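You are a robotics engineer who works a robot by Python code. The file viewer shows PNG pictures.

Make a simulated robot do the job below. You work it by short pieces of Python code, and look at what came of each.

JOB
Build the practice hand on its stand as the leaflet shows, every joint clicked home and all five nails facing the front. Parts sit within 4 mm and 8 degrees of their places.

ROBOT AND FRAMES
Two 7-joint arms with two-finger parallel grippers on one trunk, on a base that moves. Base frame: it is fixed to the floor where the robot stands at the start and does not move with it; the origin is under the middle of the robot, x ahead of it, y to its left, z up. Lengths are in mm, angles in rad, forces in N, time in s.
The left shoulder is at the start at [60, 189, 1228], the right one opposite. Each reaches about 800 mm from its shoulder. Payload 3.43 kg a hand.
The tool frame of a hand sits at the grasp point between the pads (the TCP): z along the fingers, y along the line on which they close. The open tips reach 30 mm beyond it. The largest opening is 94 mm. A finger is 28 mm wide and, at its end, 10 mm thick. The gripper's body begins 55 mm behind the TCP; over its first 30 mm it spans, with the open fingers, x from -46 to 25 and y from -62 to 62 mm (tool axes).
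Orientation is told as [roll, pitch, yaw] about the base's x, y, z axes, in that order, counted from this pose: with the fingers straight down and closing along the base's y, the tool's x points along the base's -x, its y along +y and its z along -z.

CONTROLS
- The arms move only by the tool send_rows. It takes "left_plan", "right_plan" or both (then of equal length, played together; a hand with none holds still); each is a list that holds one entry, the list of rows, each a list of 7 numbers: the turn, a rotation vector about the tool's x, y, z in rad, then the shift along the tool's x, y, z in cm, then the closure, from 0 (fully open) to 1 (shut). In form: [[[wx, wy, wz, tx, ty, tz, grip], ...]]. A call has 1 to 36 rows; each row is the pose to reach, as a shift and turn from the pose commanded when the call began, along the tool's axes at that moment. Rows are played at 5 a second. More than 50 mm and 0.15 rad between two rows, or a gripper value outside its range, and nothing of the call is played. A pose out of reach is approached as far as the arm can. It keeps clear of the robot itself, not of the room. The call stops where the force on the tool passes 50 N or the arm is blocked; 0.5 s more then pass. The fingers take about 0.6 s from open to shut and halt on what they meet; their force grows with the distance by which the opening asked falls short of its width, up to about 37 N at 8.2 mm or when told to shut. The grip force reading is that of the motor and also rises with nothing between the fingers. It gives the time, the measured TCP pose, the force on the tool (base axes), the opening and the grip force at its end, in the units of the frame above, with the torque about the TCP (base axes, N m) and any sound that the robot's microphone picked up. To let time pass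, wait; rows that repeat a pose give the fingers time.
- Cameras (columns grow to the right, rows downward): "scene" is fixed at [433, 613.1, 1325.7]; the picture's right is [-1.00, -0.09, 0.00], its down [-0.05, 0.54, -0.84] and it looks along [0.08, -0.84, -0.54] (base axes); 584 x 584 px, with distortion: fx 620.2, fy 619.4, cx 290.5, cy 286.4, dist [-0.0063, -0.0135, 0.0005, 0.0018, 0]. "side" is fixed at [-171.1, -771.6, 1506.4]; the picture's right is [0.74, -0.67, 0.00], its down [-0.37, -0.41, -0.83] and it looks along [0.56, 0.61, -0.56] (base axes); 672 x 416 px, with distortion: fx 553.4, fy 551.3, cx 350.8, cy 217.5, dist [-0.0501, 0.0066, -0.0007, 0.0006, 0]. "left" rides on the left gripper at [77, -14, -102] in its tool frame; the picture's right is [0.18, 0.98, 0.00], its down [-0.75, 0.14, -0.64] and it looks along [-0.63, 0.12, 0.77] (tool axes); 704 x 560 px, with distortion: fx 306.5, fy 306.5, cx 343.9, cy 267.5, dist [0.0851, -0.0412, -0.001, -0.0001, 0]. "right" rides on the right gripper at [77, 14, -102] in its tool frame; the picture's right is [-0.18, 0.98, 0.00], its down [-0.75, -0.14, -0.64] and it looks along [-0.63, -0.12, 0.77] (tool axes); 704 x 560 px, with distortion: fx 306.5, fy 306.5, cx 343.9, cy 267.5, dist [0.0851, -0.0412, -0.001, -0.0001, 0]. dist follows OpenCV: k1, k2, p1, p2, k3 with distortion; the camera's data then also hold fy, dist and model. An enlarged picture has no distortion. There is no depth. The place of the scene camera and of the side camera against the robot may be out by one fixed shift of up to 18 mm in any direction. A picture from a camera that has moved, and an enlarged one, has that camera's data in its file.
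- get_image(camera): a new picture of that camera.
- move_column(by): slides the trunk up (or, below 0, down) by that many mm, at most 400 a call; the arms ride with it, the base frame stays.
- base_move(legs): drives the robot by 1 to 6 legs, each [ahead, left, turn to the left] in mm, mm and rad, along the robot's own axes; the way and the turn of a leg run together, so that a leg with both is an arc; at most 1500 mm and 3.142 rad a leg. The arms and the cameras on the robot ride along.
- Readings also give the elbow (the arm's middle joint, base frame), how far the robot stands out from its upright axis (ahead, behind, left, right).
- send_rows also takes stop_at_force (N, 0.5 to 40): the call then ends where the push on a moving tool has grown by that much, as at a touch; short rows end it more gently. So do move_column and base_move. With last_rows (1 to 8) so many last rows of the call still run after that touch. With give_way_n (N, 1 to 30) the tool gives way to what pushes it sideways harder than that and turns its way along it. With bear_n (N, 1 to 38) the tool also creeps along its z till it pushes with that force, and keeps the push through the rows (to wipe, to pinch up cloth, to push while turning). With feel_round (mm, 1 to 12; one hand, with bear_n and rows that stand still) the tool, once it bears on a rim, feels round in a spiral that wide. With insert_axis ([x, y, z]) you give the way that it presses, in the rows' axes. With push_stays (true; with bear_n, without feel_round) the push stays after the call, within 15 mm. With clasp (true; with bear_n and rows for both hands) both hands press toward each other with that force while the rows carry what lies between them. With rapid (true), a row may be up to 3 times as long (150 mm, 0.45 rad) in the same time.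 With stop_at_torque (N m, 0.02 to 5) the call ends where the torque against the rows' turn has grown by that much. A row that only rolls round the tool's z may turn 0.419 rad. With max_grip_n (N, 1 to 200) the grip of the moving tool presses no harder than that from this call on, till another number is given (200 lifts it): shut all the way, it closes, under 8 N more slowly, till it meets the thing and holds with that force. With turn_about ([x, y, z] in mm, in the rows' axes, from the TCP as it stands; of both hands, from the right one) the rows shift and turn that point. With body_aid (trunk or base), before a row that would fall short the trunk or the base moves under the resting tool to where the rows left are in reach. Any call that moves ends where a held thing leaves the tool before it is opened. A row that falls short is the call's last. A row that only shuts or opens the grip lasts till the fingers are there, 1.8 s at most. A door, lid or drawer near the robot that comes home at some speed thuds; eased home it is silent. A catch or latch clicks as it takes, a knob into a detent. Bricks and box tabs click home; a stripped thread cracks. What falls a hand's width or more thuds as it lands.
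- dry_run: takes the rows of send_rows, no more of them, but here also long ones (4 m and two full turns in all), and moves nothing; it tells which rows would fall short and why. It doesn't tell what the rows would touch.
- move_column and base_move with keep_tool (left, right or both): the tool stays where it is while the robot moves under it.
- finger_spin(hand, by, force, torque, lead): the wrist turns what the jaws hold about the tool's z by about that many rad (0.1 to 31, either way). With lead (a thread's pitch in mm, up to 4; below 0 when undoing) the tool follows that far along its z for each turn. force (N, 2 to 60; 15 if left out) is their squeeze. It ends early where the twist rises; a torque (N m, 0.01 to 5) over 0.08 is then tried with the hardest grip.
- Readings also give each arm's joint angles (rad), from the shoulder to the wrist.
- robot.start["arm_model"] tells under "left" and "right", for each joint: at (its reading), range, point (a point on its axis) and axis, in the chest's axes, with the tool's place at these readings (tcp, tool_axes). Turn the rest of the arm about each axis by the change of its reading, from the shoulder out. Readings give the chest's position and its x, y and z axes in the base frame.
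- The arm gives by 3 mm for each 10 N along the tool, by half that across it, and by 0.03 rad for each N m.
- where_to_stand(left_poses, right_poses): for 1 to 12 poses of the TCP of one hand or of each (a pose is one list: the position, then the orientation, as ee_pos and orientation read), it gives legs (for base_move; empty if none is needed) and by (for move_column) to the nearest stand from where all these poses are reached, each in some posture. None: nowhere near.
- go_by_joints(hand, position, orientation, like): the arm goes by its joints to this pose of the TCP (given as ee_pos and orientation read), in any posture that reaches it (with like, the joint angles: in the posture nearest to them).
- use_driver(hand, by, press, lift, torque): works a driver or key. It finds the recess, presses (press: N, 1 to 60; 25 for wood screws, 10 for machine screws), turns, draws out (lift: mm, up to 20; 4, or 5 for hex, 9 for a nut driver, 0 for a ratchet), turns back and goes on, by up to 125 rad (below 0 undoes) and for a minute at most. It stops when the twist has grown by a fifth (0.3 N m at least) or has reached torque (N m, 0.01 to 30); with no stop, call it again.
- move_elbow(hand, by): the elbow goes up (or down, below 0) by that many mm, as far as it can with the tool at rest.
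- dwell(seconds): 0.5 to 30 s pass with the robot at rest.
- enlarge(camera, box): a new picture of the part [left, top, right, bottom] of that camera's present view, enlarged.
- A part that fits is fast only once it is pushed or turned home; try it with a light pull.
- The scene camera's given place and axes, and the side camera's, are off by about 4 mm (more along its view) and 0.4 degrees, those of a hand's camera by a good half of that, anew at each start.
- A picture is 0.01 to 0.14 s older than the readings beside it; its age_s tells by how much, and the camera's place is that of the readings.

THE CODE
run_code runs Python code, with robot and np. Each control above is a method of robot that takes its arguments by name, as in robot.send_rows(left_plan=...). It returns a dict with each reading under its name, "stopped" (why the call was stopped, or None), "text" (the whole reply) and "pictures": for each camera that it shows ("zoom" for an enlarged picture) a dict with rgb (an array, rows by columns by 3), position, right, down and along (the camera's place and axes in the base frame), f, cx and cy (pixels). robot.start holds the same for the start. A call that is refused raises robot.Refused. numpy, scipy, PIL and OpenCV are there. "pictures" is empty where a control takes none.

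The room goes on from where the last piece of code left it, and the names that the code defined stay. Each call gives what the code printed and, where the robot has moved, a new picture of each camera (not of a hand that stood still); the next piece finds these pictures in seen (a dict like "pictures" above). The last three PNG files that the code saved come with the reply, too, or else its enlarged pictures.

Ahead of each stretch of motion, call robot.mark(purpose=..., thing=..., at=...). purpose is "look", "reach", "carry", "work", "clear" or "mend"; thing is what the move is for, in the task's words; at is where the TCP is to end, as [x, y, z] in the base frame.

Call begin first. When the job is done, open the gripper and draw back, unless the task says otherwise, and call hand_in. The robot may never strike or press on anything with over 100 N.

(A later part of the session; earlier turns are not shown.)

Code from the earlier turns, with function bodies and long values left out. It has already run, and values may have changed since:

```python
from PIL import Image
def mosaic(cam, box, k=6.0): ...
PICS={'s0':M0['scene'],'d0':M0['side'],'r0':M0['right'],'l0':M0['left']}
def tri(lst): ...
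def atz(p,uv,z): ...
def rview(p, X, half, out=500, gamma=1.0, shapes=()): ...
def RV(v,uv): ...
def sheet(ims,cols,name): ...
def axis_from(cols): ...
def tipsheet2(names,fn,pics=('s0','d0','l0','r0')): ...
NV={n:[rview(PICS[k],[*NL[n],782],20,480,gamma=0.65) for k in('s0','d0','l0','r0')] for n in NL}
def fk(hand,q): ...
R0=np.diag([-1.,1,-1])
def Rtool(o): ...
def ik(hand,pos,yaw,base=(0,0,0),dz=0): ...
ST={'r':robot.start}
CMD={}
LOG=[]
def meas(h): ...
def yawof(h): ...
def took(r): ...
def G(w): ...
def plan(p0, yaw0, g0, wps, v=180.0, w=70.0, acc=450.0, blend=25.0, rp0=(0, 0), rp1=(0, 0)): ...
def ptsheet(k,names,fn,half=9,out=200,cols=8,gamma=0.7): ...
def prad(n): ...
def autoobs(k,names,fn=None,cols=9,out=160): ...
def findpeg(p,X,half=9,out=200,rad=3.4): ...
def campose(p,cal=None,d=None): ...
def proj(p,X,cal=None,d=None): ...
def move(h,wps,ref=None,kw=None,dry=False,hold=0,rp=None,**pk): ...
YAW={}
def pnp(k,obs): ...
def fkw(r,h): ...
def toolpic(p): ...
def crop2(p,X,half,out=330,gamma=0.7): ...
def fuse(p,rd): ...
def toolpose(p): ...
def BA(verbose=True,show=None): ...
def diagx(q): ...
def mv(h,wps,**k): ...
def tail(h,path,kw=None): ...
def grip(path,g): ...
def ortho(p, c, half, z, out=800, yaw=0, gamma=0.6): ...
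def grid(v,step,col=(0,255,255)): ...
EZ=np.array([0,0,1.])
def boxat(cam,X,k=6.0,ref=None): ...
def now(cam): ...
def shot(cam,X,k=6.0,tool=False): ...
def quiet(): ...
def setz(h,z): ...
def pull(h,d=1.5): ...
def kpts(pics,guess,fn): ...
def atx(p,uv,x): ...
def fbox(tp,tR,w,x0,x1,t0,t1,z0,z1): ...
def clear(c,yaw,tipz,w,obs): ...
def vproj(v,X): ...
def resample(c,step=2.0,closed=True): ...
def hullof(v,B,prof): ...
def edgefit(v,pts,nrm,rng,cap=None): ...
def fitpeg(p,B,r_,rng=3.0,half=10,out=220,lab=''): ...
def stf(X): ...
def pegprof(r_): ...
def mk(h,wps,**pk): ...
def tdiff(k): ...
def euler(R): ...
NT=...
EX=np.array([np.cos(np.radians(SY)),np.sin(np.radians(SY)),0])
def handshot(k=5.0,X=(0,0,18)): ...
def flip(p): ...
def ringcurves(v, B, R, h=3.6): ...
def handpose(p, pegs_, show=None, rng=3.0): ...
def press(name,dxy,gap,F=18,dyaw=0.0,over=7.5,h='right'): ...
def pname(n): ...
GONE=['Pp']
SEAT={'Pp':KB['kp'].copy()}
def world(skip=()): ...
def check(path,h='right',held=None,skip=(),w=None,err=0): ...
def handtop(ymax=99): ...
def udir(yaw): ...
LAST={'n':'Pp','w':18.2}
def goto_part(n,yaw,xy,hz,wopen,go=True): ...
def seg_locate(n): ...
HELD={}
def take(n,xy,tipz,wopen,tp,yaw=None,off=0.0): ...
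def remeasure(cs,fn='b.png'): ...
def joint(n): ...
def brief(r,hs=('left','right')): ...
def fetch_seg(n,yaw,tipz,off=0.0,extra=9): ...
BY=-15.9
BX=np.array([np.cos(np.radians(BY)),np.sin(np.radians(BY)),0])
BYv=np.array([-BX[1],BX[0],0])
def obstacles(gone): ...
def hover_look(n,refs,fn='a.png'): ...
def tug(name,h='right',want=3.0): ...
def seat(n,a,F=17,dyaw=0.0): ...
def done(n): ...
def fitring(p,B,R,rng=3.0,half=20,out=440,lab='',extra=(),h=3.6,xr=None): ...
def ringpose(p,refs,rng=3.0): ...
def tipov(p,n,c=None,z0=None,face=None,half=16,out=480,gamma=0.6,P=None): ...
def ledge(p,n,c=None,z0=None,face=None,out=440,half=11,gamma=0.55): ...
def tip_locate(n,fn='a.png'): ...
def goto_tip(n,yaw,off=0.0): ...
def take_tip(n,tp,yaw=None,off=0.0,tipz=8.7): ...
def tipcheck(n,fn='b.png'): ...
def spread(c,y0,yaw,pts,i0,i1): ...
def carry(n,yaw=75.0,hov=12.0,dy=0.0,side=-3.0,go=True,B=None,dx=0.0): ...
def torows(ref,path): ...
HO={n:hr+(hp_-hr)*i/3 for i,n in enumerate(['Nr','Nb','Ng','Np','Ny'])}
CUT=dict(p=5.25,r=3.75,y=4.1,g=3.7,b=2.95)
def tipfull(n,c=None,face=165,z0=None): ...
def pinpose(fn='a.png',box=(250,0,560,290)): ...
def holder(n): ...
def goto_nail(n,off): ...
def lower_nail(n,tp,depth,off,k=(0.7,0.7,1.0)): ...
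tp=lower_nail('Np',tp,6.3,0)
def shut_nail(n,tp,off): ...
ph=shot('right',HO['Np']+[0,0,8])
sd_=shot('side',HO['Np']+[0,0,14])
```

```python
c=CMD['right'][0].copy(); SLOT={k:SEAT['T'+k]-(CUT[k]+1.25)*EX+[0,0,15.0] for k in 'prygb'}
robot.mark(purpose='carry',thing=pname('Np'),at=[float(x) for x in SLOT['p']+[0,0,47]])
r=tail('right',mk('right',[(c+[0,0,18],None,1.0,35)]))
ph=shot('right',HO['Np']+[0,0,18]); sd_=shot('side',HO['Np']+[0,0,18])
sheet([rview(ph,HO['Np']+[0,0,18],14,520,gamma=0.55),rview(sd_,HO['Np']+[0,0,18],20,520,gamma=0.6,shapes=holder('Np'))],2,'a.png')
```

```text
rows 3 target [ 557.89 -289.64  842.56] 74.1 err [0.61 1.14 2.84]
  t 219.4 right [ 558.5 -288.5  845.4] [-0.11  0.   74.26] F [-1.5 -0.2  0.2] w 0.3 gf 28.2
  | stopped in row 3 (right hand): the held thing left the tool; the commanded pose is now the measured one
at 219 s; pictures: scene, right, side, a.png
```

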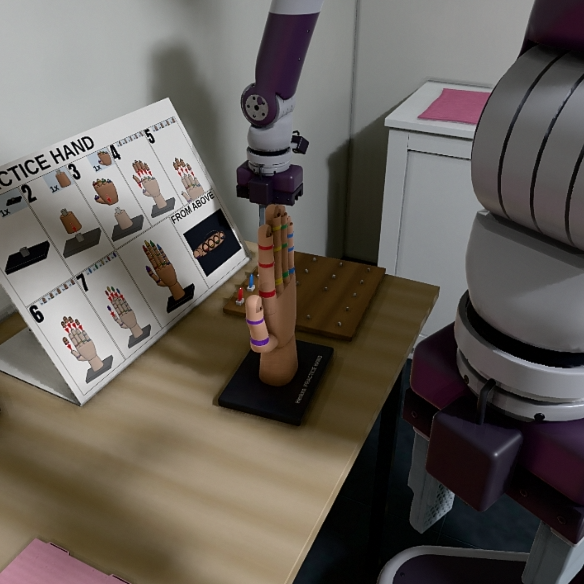

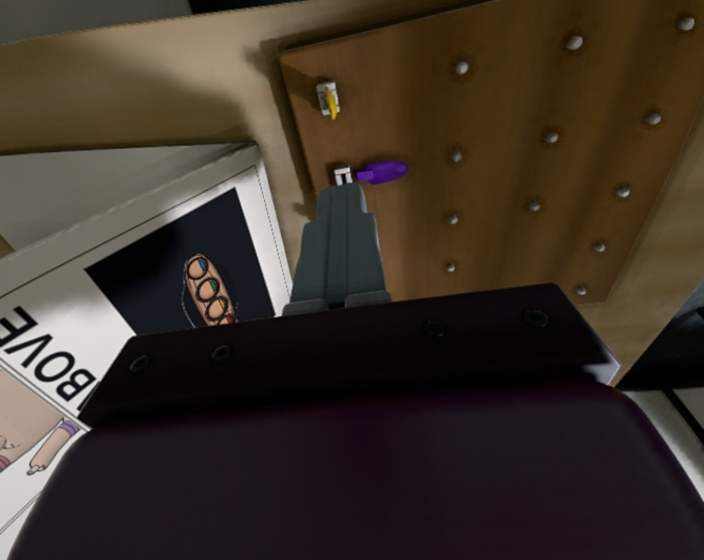

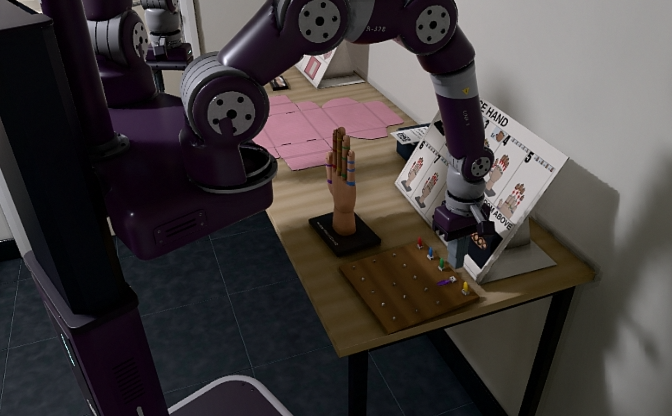

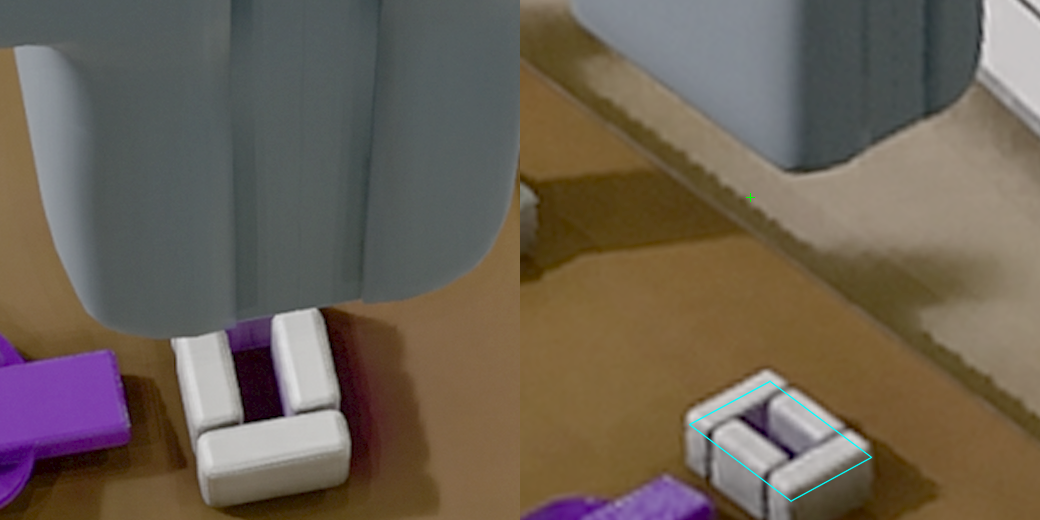

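```python
print(r['text'])
GONE.remove('Np')
p,tp,tR=pinpose(); 
ph=robot.enlarge(camera='right',box=[320,128,437,221])['pictures']['zoom']; ph['cam']='right'; fuse(ph,ST['r']); ph['d']=p['d']; PICS['fn_r']=ph
Xn=atz(ph,(350,262),772); print(Xn)
sd_=shot('side',Xn); PICS['fn_d']=sd_; sc_=shot('scene',Xn); PICS['fn_s']=sc_
Image.fromarray(((ph['rgb']/255.)**0.65*255).astype(np.uint8)).resize((1408,1126),Image.BICUBIC).save('a.png')
sheet([rview(sd_,Xn,24,600,gamma=0.6),rview(sc_,Xn,24,600,gamma=0.6)],2,'b.png')
```

```text
time: 219.4
left_ee_pos: [356.9, 393.6, 1026.5]
left_orientation: [0.0, -0.001, 0.782]
left_wrist_force: [-0.1, -0.5, 0.1]
left_torque: [0.0, -0.02, -0.02]
left_gripper_width: 59.3
left_finger_force: 0.1
left_joint angles: [0.744, 0.208, 0.307, 2.402, 0.002, 0.223, 0.035]
left_elbow: [290.5, 328.9, 1488.6]
right_ee_pos: [558.5, -288.5, 845.4]
right_orientation: [-0.002, 0.0, 1.296]
right_wrist_force: [-1.5, -0.2, 0.2]
right_torque: [0.01, -0.01, 0.0]
right_gripper_width: 0.3
right_finger_force: 28.2
right_joint angles: [0.375, 0.866, 0.611, 1.34, 0.002, 0.321, -1.67]
right_elbow: [443.5, -247.7, 1294.3]
right joints allow a turn about the tool's z of: [4.538, -1.222]
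trunk travel left (down, up): [-785.0, 205.0]
robot x, y, heading: [120.3, 44.7, 0.001]
stands out: [488.0, 259.0, 400.0, 433.0]
chest position: [123.0, 45.4, 1211.6]
chest axes: [[1.0, 0.0014, -0.0014], [-0.0014, 1.0, 0.0], [0.0014, 0.0, 1.0]]
stopped in row 3 (right hand): the held thing left the tool; the commanded pose is now the measured one
['pinF', 'pinG', 'pinI', 'pinPg', 'pinPr', 'pinPp'] res 0.81 tool-cmd [-0.4   0.18  0.94] [-0.08 -0.03 74.22]
[ 539.23 -282.98  772.  ]
at 219 s; pictures: a.png, b.png
```

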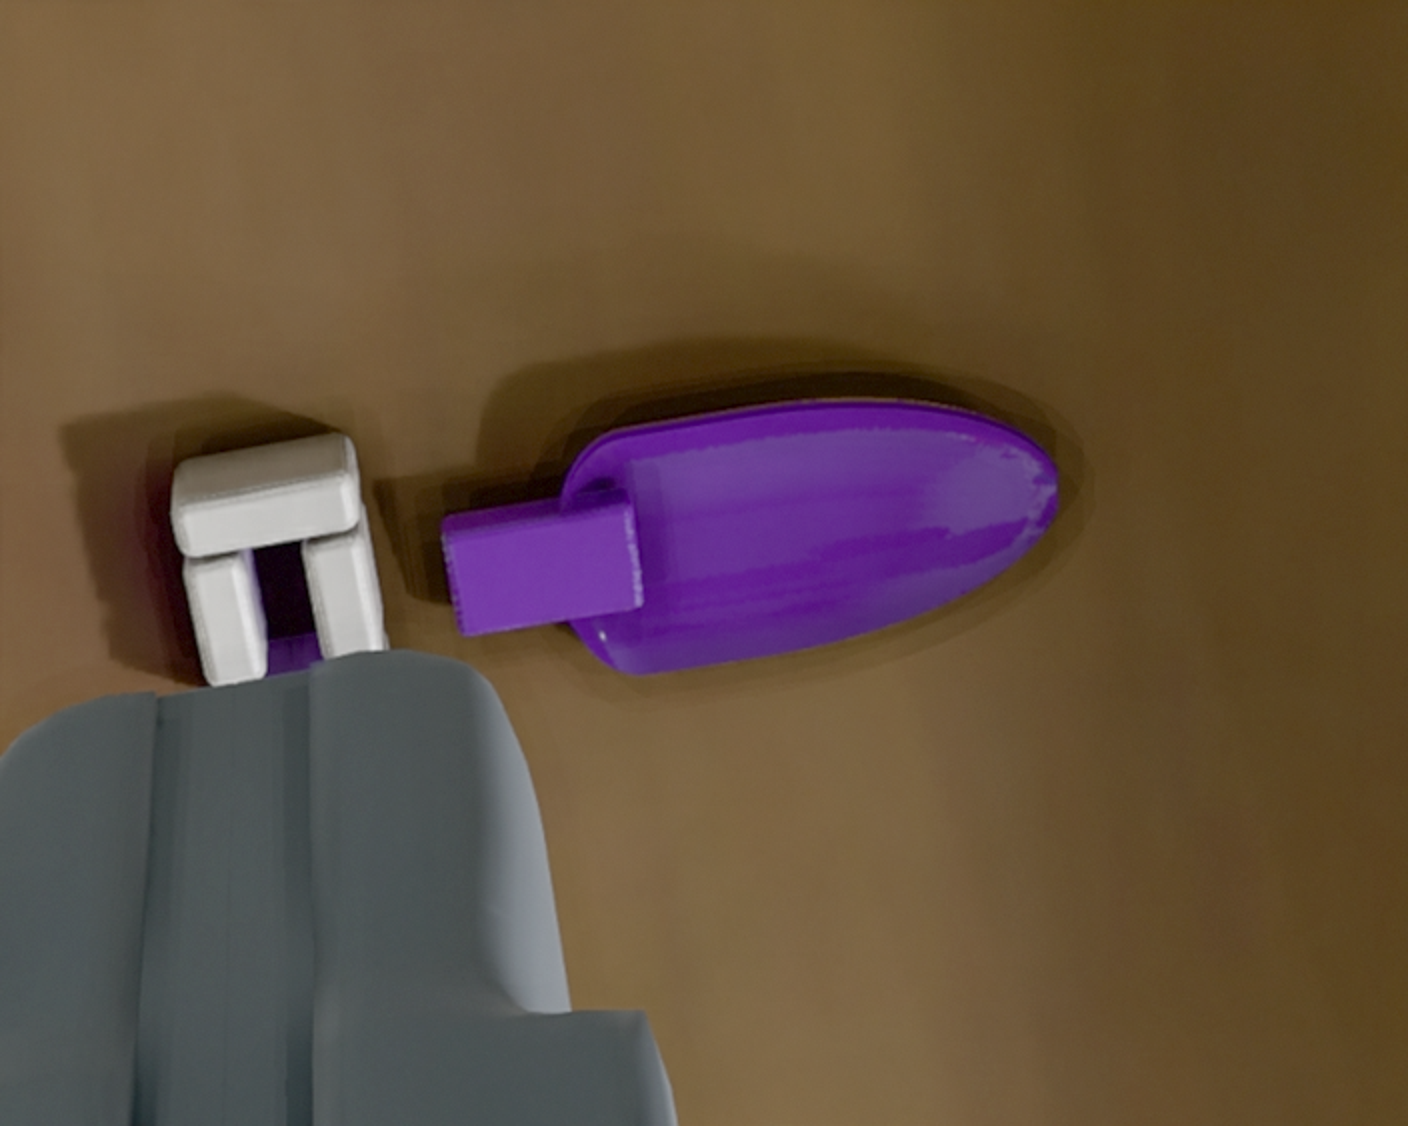

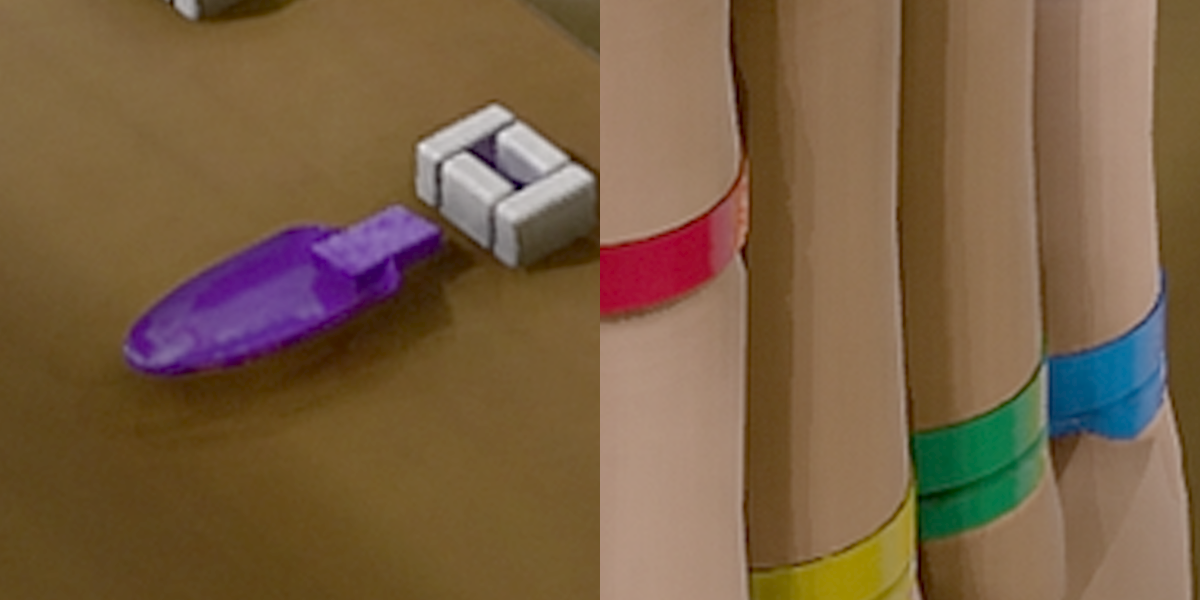

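```python
vd=rview(PICS['fn_d'],Xn,24,600); hh=lambda u,v:(PICS['fn_r'],np.array([u/2-.25,v/2-.25]))
BF=np.array([BX,BYv,EZ]).T; O_=np.r_[HO['Np'][:2],770.5]
pts={}
for nm,a_,b_ in [('tab+x+y',(462,635),(398,206)),('tab+x-y',(447,520),(442,232)),('tab-x-y',(628,500),(355,275)),('tab-x+y',(640,606),(313,247)),('tip',(1058,485),(124,353)),('sh+y',(632,674),(305,226)),('sh-y',(610,436),(395,287))]:
    l=[hh(*a_),RV(vd,b_)]; X=tri(l); pts[nm]=X; print(nm,(X-O_)@BF,[round(float(np.linalg.norm(proj(p_,X)-uv)),1) for p_,uv in l])
v=grid(ortho(PICS['fn_r'],Xn,20,773.3,800,BY,0.6),40); sheet([v],1,'a.png'); print((Xn-O_)@BF)
```

```text
tab+x+y [-8.17  3.91  3.25] [1.0, 0.3]
tab+x-y [-8.51 -2.34  4.63] [1.3, 0.4]
tab-x-y [-17.05  -1.67   4.25] [0.6, 0.2]
tab-x+y [-16.93   3.92   3.54] [0.4, 0.1]
tip [-37.38   1.74   4.37] [6.1, 1.8]
sh+y [-15.89   6.86   3.59] [5.3, 1.6]
sh-y [-16.45  -5.59   5.38] [2.3, 0.6]
[-20.36   1.29   1.5 ]
at 219 s; pictures: a.png
```

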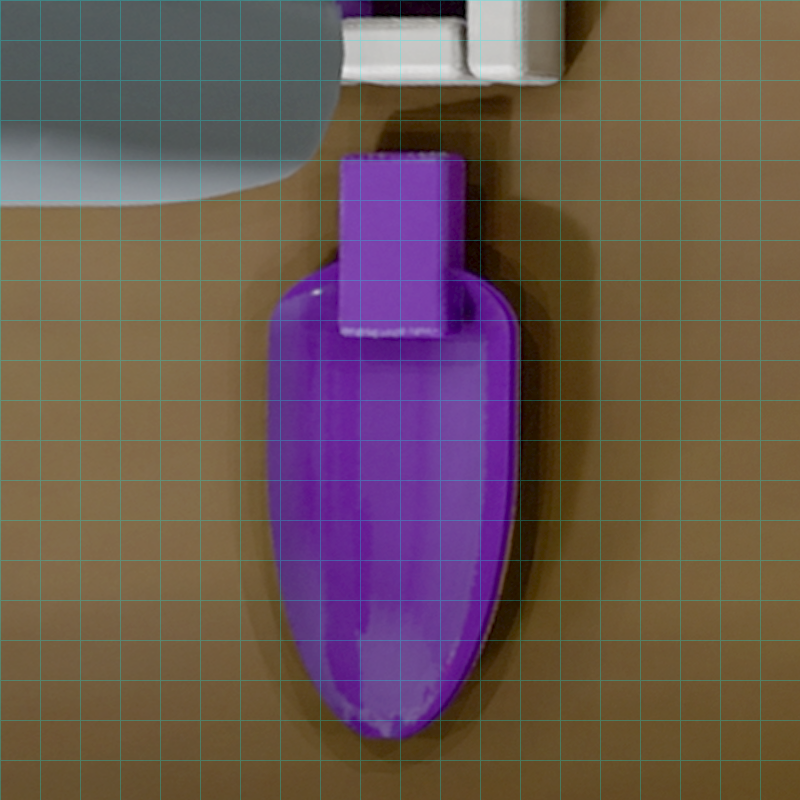

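```python
import inspect
np.set_printoptions(precision=2,suppress=True)
print('NT',NT); print('SLOT',SLOT); print('SEAT',SEAT); print('HO',HO); print('CMD',CMD); print('GONE',GONE); print('R0',R0)
print(ST['r']['text'])
a=robot.get_image(camera='scene')['pictures']['scene']; b=robot.get_image(camera='side')['pictures']['side']; c=robot.get_image(camera='right')['pictures']['right']
Image.fromarray(a['rgb']).resize((1168,1168),Image.BICUBIC).save('a.png'); Image.fromarray(b['rgb']).resize((1344,832),Image.BICUBIC).save('b.png'); Image.fromarray(c['rgb']).resize((1056,840),Image.BICUBIC).save('c.png')
```

```text
NT {'Nr': array([ 589.91, -170.41,  800.35]), 'Nb': array([ 578.86, -209.94,  800.14]), 'Ng': array([ 567.65, -249.42,  800.22]), 'Np': array([ 556.19, -288.59,  800.66]), 'Ny': array([ 545.01, -327.92,  800.71])}
SLOT {'p': array([526.97,  56.29, 919.82]), 'r': array([518.94,  21.21, 993.94]), 'y': array([ 512.87,    0.08, 1006.92]), 'g': array([507.64, -21.4 , 998.  ]), 'b': array([502.53, -42.85, 975.06])}
SEAT {'Pp': array([530.1 ,  44.05, 870.8 ]), 'Pr': array([523.75,  19.79, 920.69]), 'Py': array([518.02,  -1.36, 924.66]), 'Pg': array([512.4 , -22.64, 920.72]), 'Pb': array([506.59, -43.94, 912.76]), 'Mr': array([523.8 ,  19.86, 956.75]), 'My': array([518.07,  -1.42, 965.75]), 'Mg': array([512.39, -22.64, 958.74]), 'Mb': array([506.59, -43.94, 941.76]), 'Tp': array([533.25,  54.61, 904.82]), 'Tr': array([523.77,  19.92, 978.94]), 'Ty': array([518.04,  -1.3 , 991.92]), 'Tg': array([512.43, -22.68, 983.  ]), 'Tb': array([506.59, -43.94, 960.06])}
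HO {'Nr': array([ 592.32, -171.53,  775.92]), 'Nb': array([ 581.03, -210.96,  775.78]), 'Ng': array([ 569.75, -250.38,  775.64]), 'Np': array([ 558.46, -289.8 ,  775.51]), 'Ny': array([ 547.18, -329.23,  775.37])}
CMD {'left': (array([ 355.,  390., 1030.]), array([[-0.71, -0.71,  0.  ],
       [-0.71,  0.71,  0.  ],
       [ 0.  ,  0.  , -1.  ]])), 'right': (array([ 557.89, -289.64,  842.56]), array([[-0.27, -0.96,  0.  ],
       [-0.96,  0.27,  0.  ],
       [ 0.  ,  0.  , -1.  ]]))}
GONE ['Pp', 'Pr', 'Py', 'Pg', 'Pb', 'Mr', 'My', 'Mg', 'Mb', 'Tp', 'Tr', 'Ty', 'Tg', 'Tb']
R0 [[-1.  0.  0.]
 [ 0.  1.  0.]
 [ 0.  0. -1.]]
time: 219.4
left_ee_pos: [356.9, 393.6, 1026.5]
left_orientation: [0.0, -0.001, 0.782]
left_wrist_force: [-0.1, -0.5, 0.1]
left_torque: [0.0, -0.02, -0.02]
left_gripper_width: 59.3
left_finger_force: 0.1
left_joint angles: [0.744, 0.208, 0.307, 2.402, 0.002, 0.223, 0.035]
left_elbow: [290.5, 328.9, 1488.6]
right_ee_pos: [558.5, -288.5, 845.4]
right_orientation: [-0.002, 0.0, 1.296]
right_wrist_force: [-1.5, -0.2, 0.2]
right_torque: [0.01, -0.01, 0.0]
right_gripper_width: 0.3
right_finger_force: 28.2
right_joint angles: [0.375, 0.866, 0.611, 1.34, 0.002, 0.321, -1.67]
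right_elbow: [443.5, -247.7, 1294.3]
right joints allow a turn about the tool's z of: [4.538, -1.222]
trunk travel left (down, up): [-785.0, 205.0]
robot x, y, heading: [120.3, 44.7, 0.001]
stands out: [488.0, 259.0, 400.0, 433.0]
chest position: [123.0, 45.4, 1211.6]
chest axes: [[1.0, 0.0014, -0.0014], [-0.0014, 1.0, 0.0], [0.0014, 0.0, 1.0]]
stopped in row 3 (right hand): the held thing left the tool; the commanded pose is now the measured one
at 219 s; pictures: a.png, b.png, c.png
```

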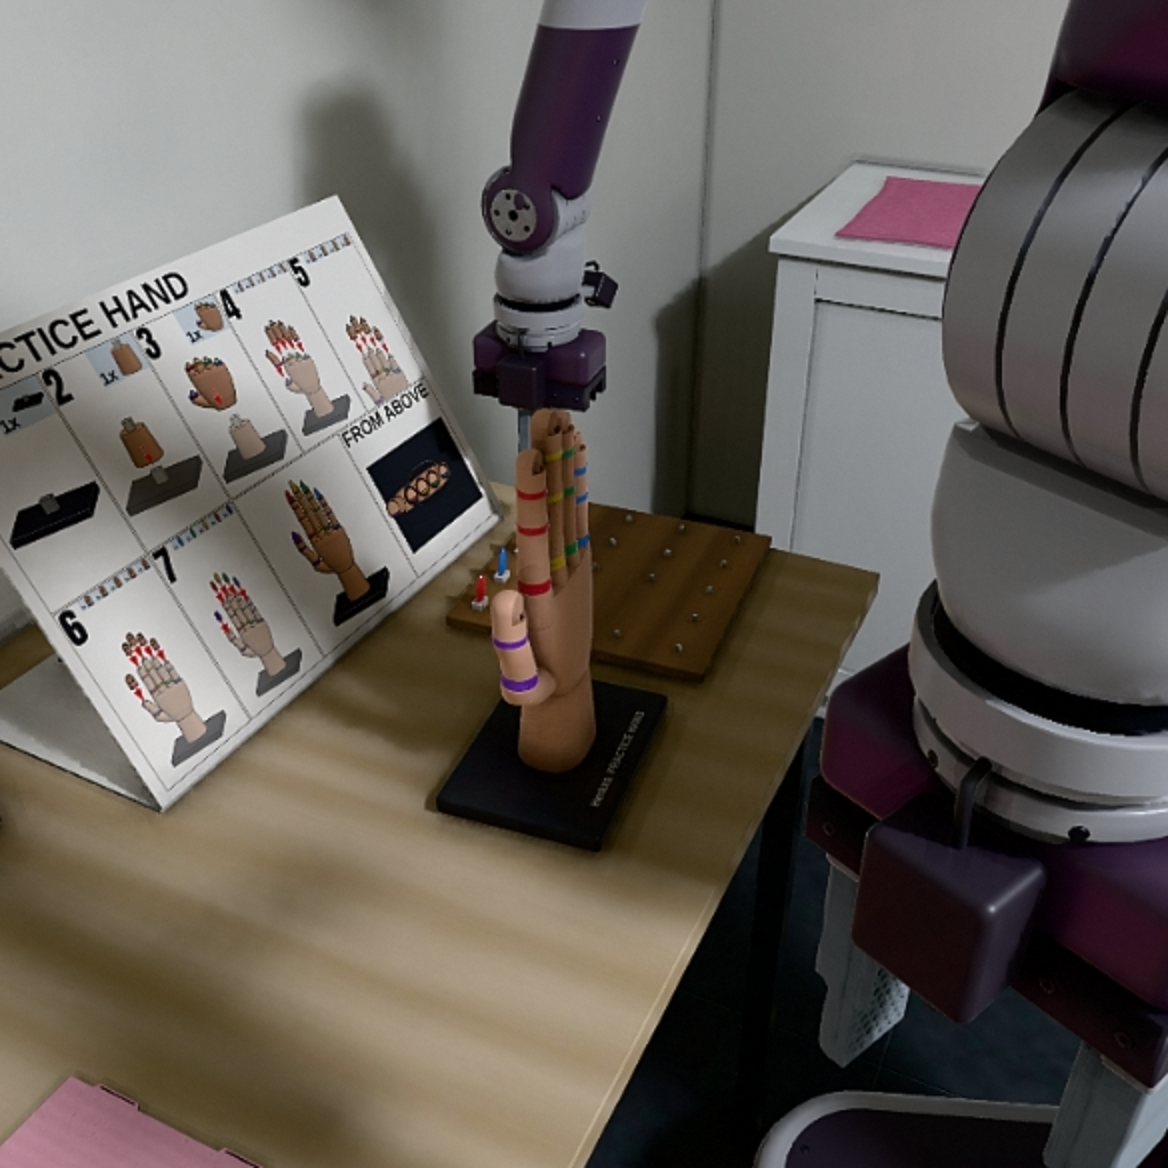

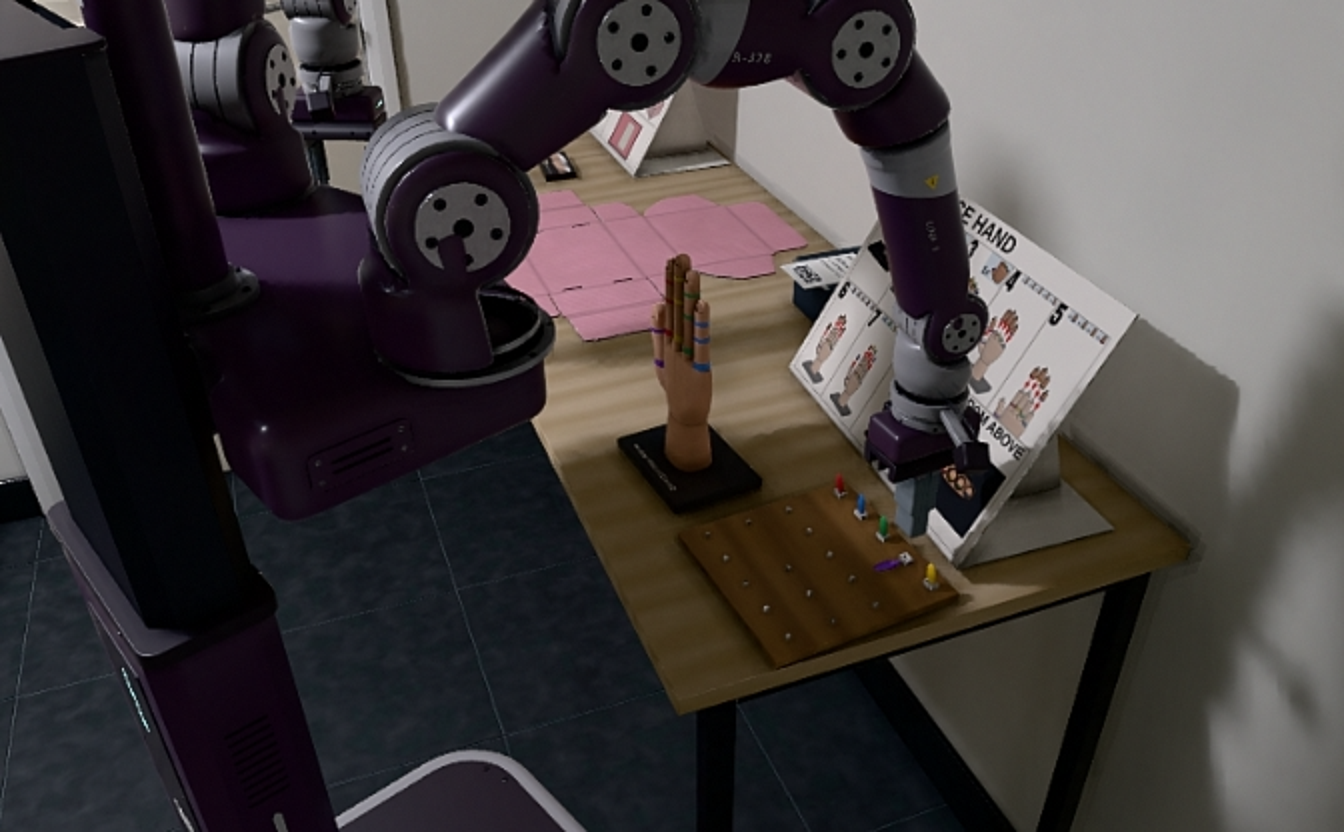

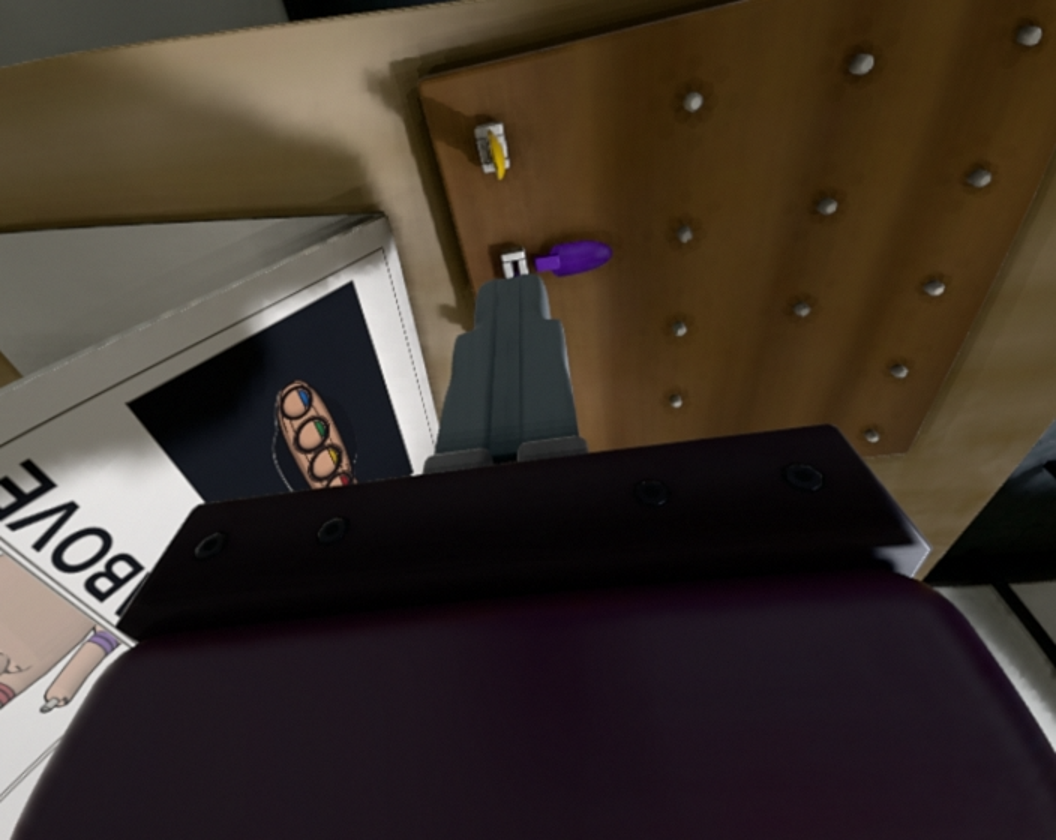

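```python
for r in LOG[-4:]:
    print(r['time'],r['right_ee_pos'],r['right_wrist_force'],r['right_torque'],r['right_gripper_width'],r['right_finger_force'],r['stopped'])
p=mosaic('scene',[395,415,584,584],k=4.0)
Image.fromarray((((p['rgb']/255.)**0.55)*255).astype(np.uint8)).save('a.png')
ph=shot('right',HO['Ny']+[0,0,12]); pp=shot('right',HO['Np']-22*BX)
sheet([rview(ph,HO['Ny']+[0,0,12],18,640,gamma=0.7),rview(pp,HO['Np']-20*BX-[0,0,2],24,640,gamma=0.6)],2,'b.png')
sc=shot('scene',HO['Nr']+[0,0,12]); sd=shot('side',HO['Ny']+[0,0,12])
sheet([rview(sc,HO['Nr']+[0,0,12],22,640,gamma=0.7),rview(sd,HO['Ny']+[0,0,12],22,640,gamma=0.7)],2,'c.png')
```

```text
216.5 [560.1, -288.7, 836.5] [0.9, 0.1, -0.8] [0.01, 0.02, -0.02] 16.7 0.2 None
217.3 [559.5, -289.9, 825.7] [-0.7, 0.4, -0.1] [0.01, -0.02, 0.03] 13.9 0.0 None
218.0 [559.1, -289.9, 825.6] [-1.4, -1.1, 0.2] [0.0, 0.07, -0.04] 0.0 37.0 None
219.4 [558.5, -288.5, 845.4] [-1.5, -0.2, 0.2] [0.01, -0.01, 0.0] 0.3 28.2 stopped in row 3 (right hand): the held thing left the tool; the commanded pose is now the measured one
at 219 s; pictures: a.png, b.png, c.png
```

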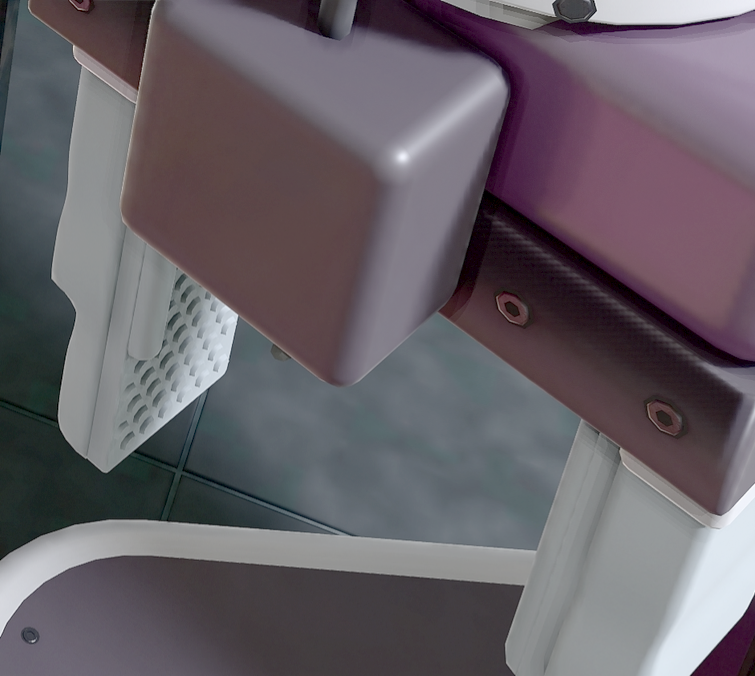

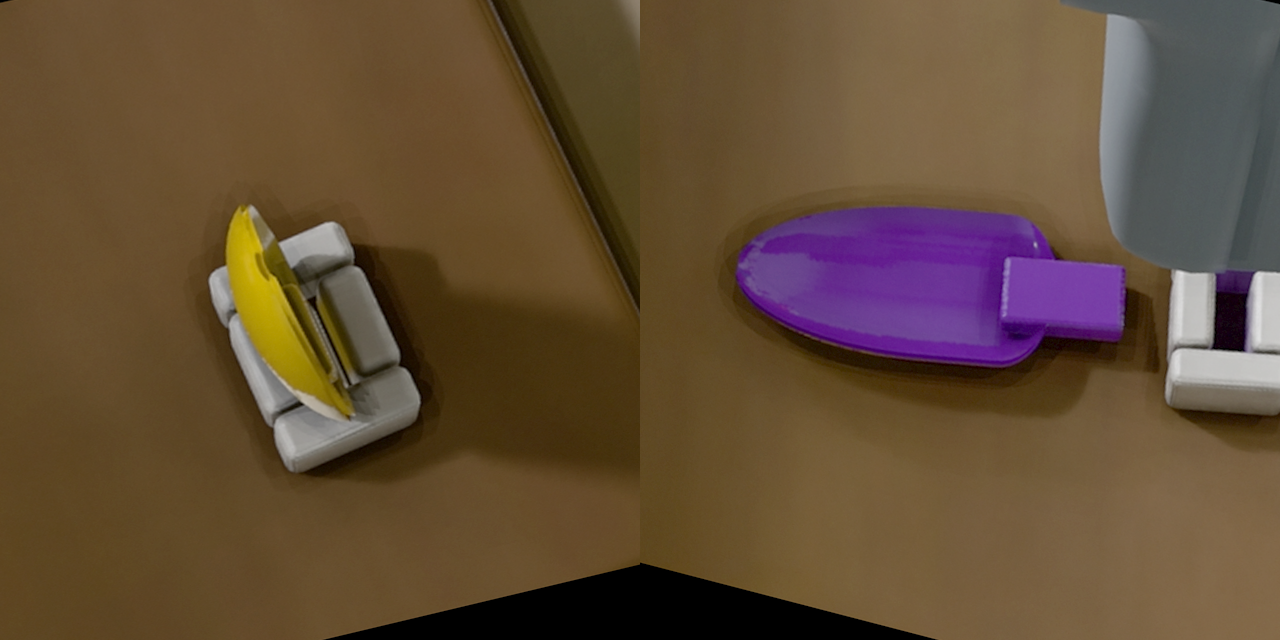

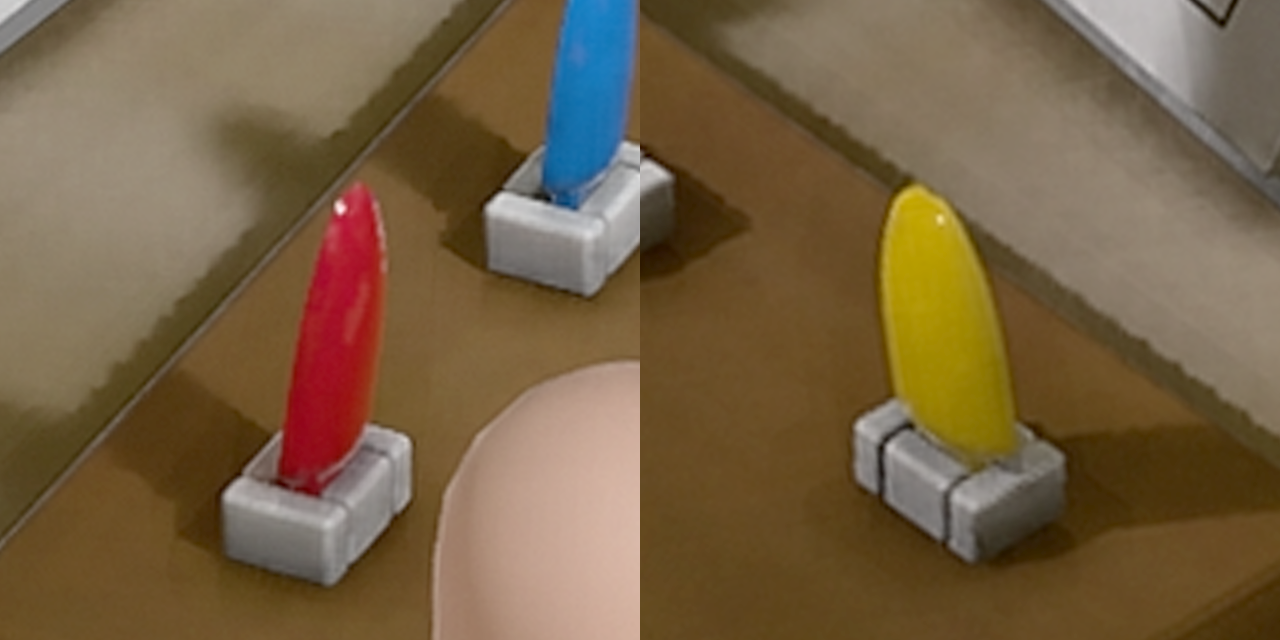

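```python
def nail_hover(n,off,fn='a.png'):
    p,tp,tR=pinpose()
    ph=shot('right',HO[n]+[0,0,10]); ph['d']=p['d']; sd_=shot('side',HO[n]+[0,0,20]); sc_=shot('scene',HO[n]+[0,0,20])
    w=ST['r']['right_gripper_width']; fb=fbox(tp,tR,w,-14,14,1,10.4,30.2,8)
    sheet([rview(ph,HO[n]+[0,0,10],16,480,gamma=0.6,shapes=holder(n)),rview(sd_,HO[n]+[0,0,22],30,480,gamma=0.6,shapes=holder(n)+fb),rview(sc_,HO[n]+[0,0,22],30,480,gamma=0.6,shapes=holder(n)+fb)],3,fn)
    print('tool rel holder',(tp-HO[n])@np.array([BX,BYv,EZ]).T)
    return tp
n='Nr'; off=7.0
c=CMD['right'][0].copy(); tg=HO[n]-1.4*BX+off*BYv; tg[2]=NT[n][2]+6+30.2
path=mk('right',[((c+tg)/2*[1,1,0]+[0,0,850],74.1,G(14)),([tg[0],tg[1],848],74.1,G(17)),(tg,74.1,G(17),60)],blend=[30,8],v=160)
m=check(path); txt=robot.dry_run(right_plan=[torows(CMD['right'],path)])['text']; print(txt)
if m>3 and 'every row' in txt:
    robot.mark(purpose='reach',thing=pname(n),at=[float(tg[0]),float(tg[1]),float(NT[n][2]-11.5+30.2)])
    tail('right',path); tp=nail_hover(n,off)
```

```text
clearance {'tip': (6.9, 'Nr', 7), 'fing': (32.8, 'Nr', 7), 'body': (58.5, 'palm', 7)}
every row is in reach
rows 8 target [ 592.89 -164.42  836.55] 74.1 err [ 0.91 -0.48  0.85]
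  t 221.5 right [ 593.8 -164.9  837.4] [ 0.06  0.   74.03] F [-0.2  0.5 -0.4] w 16.6 gf 0.0
['pinH', 'pinPr'] res 0.41 tool-cmd [-0.34  0.02  0.26] [ 0.07 -0.08 74.05]
tool rel holder [-1.74  7.02 60.89]
at 222 s; pictures: scene, right, side, a.png
```

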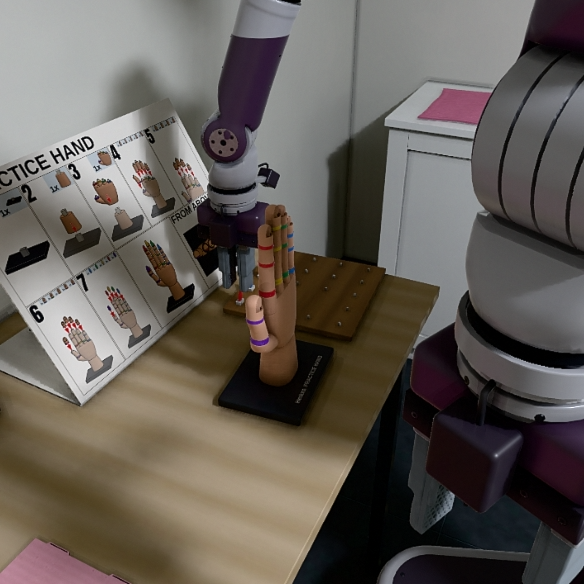

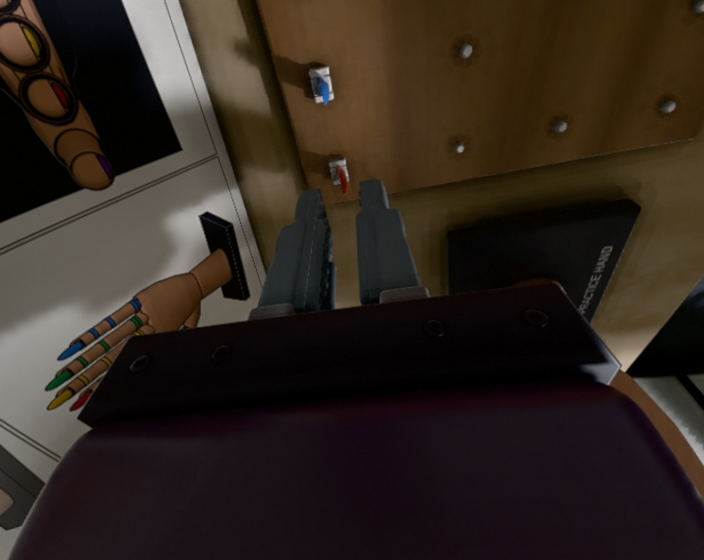

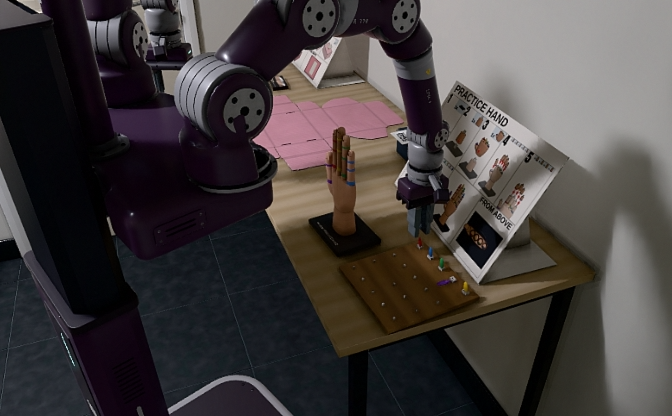

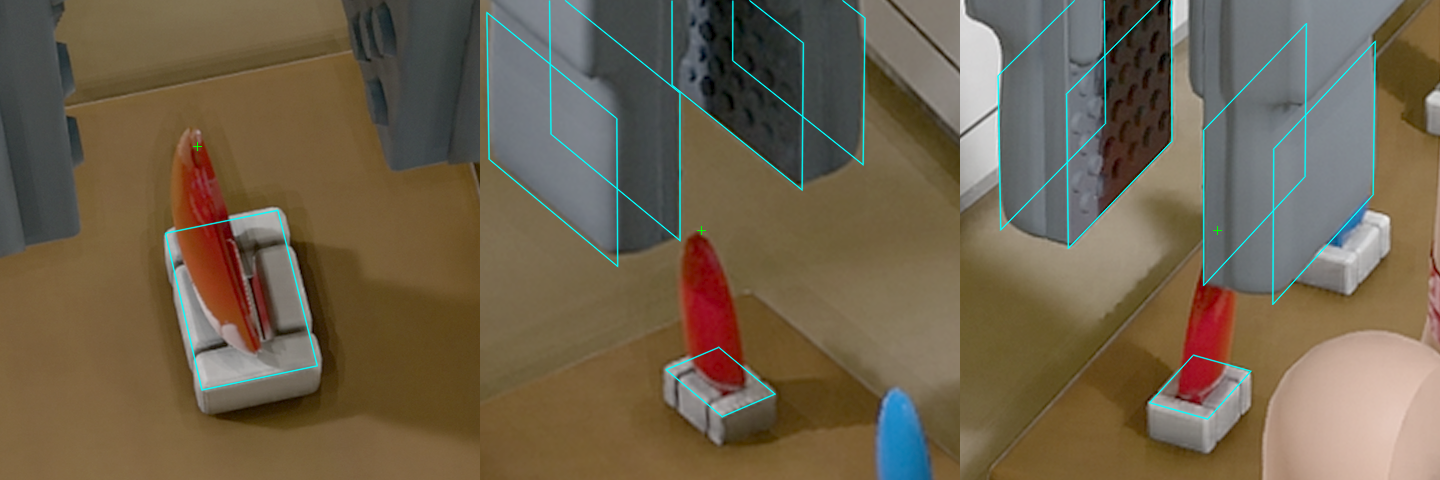

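```python
def lower_nail(n,tp,depth,off,x=-1.4,k=(0.7,0.7,1.0)):
    c=CMD['right'][0]; CMD['right']=(c+(tp-c)*k,CMD['right'][1]); xy=(HO[n]+x*BX+off*BYv)[:2]; z=NT[n][2]-depth+30.2
    robot.mark(purpose='reach',thing=pname(n),at=[float(xy[0]),float(xy[1]),float(z)])
    path=mk('right',[([xy[0],xy[1],CMD['right'][0][2]-3],74.1,G(16),40),([xy[0],xy[1],z],74.1,G(14),40)],blend=2)
    tail('right',path); tp=nail_hover(n,off)
    print('depth %.2f'%(NT[n][2]-(tp[2]-30.2))); return tp
tp=lower_nail('Nr',tp,12.3,7.0)
```

```text
rows 3 target [ 592.89 -164.42  818.25] 74.1 err [0.61 0.52 1.15]
  t 222.7 right [ 593.5 -163.9  819.4] [-0.06 -0.11 74.03] F [-1.1 -0.2  0.6] w 14.6 gf 0.0
['pinH', 'pinPr'] res 0.58 tool-cmd [0.52 0.42 0.93] [-0.11 -0.11 74.01]
tool rel holder [-0.89  7.43 43.26]
depth 11.37
at 223 s; pictures: scene, right, side, a.png
```

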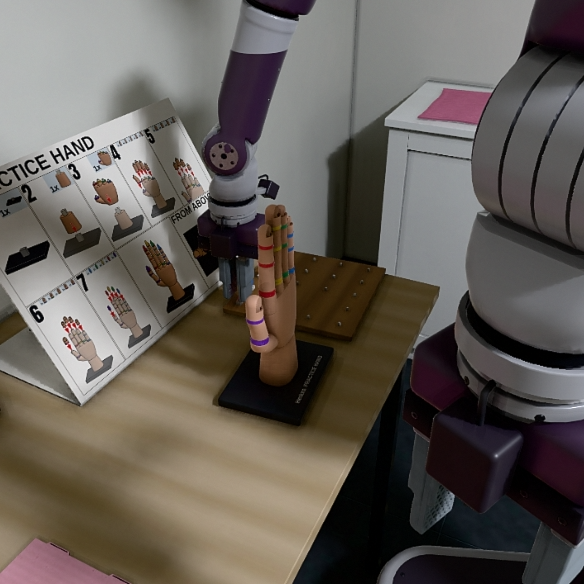

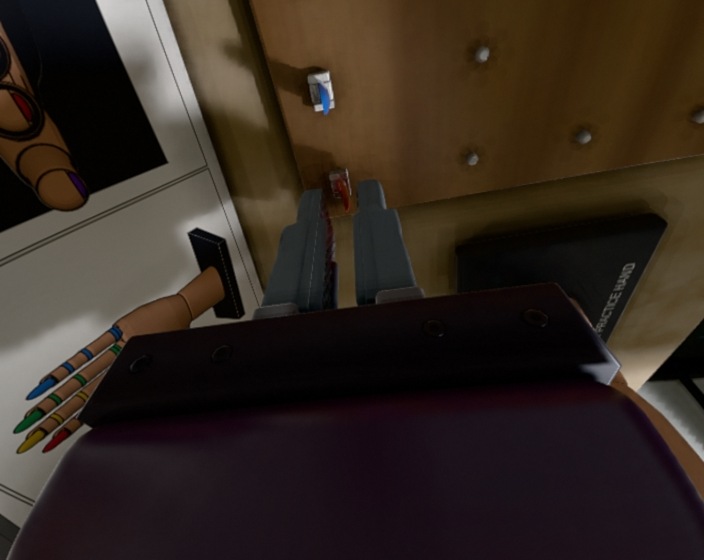

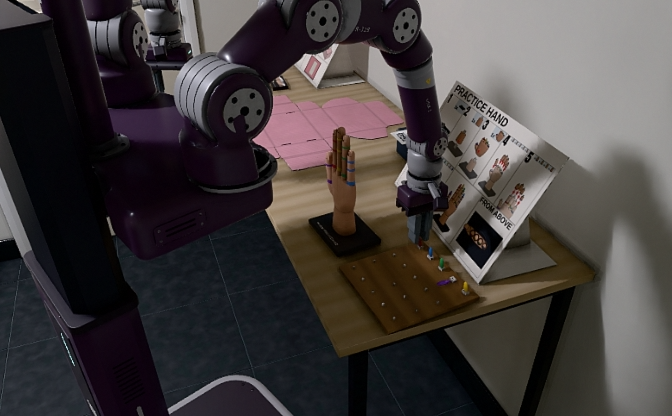

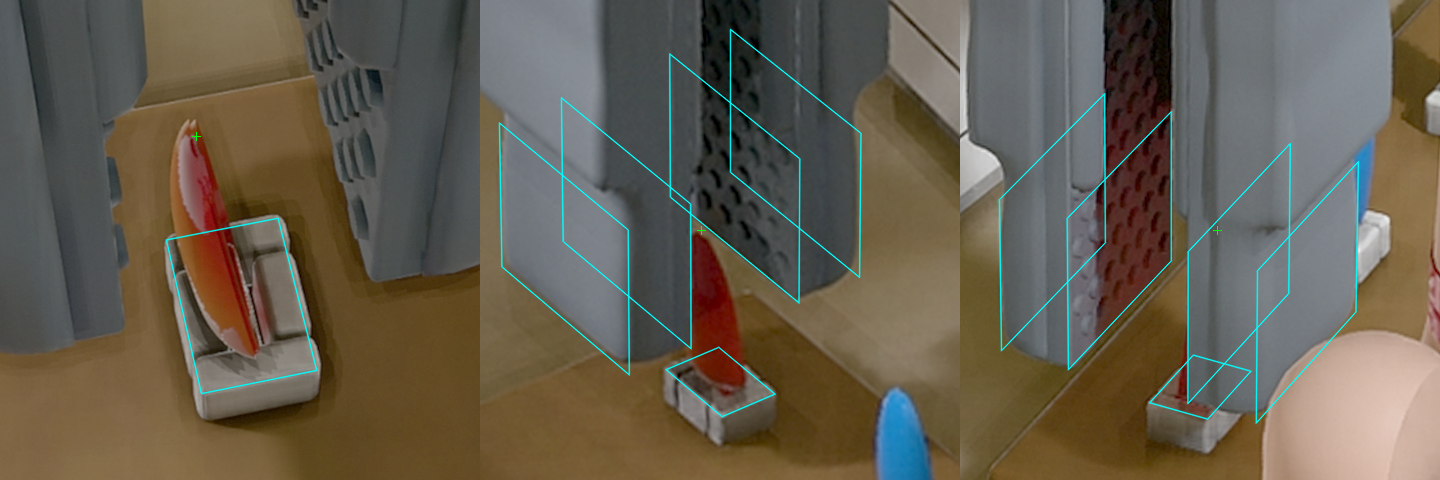

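```python
def nailpics(n,X=None,half=14):
    X=HO[n]+[0,0,4] if X is None else X
    return [rview(shot(c,X),X,half,480,gamma=0.6) for c in('right','side','scene')]
c=CMD['right'][0]-0.5*BX+[0,0,-0.6]
r=tail('right',[(c,[0,0,74.1],G(9)),(c,[0,0,74.1],1.0)],dict(max_grip_n=18))
tp_r=tp-0.5*BX+[0,0,-0.6]
V0=nailpics('Nr'); sheet(list(V0),3,'a.png'); print(r['text'])
```

```text
rows 2 target [ 592.41 -164.28  817.65] 74.1 err [ 0.59 -0.12  1.05]
  t 223.8 right [ 593.  -164.4  818.7] [ 0.06  0.   74.03] F [0.5 0.  0.2] w 1.9 gf 28.7
time: 223.8
left_ee_pos: [357.0, 394.0, 1026.3]
left_orientation: [0.0, -0.001, 0.782]
left_wrist_force: [-0.3, 0.8, -0.3]
left_torque: [0.0, 0.0, 0.02]
left_gripper_width: 59.3
left_finger_force: 0.0
left_joint angles: [0.745, 0.206, 0.309, 2.403, 0.002, 0.223, 0.033]
left_elbow: [285.8, 328.3, 1488.0]
right_ee_pos: [593.0, -164.4, 818.7]
right_orientation: [0.001, 0.0, 1.292]
right_wrist_force: [0.5, 0.0, 0.2]
right_torque: [0.01, -0.03, 0.01]
right_gripper_width: 1.9
right_finger_force: 28.7
right_joint angles: [0.051, 0.965, 0.593, 1.257, 0.0, 0.323, -1.342]
right_elbow: [473.4, -158.0, 1266.8]
right joints allow a turn about the tool's z of: [4.363, -1.571]
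trunk travel left (down, up): [-785.0, 205.0]
robot x, y, heading: [120.3, 44.7, 0.001]
stands out: [523.0, 259.0, 401.0, 307.0]
chest position: [123.2, 45.9, 1211.6]
chest axes: [[1.0, 0.0014, -0.0016], [-0.0014, 1.0, -0.0004], [0.0016, 0.0004, 1.0]]
at 224 s; pictures: scene, right, side, a.png
```

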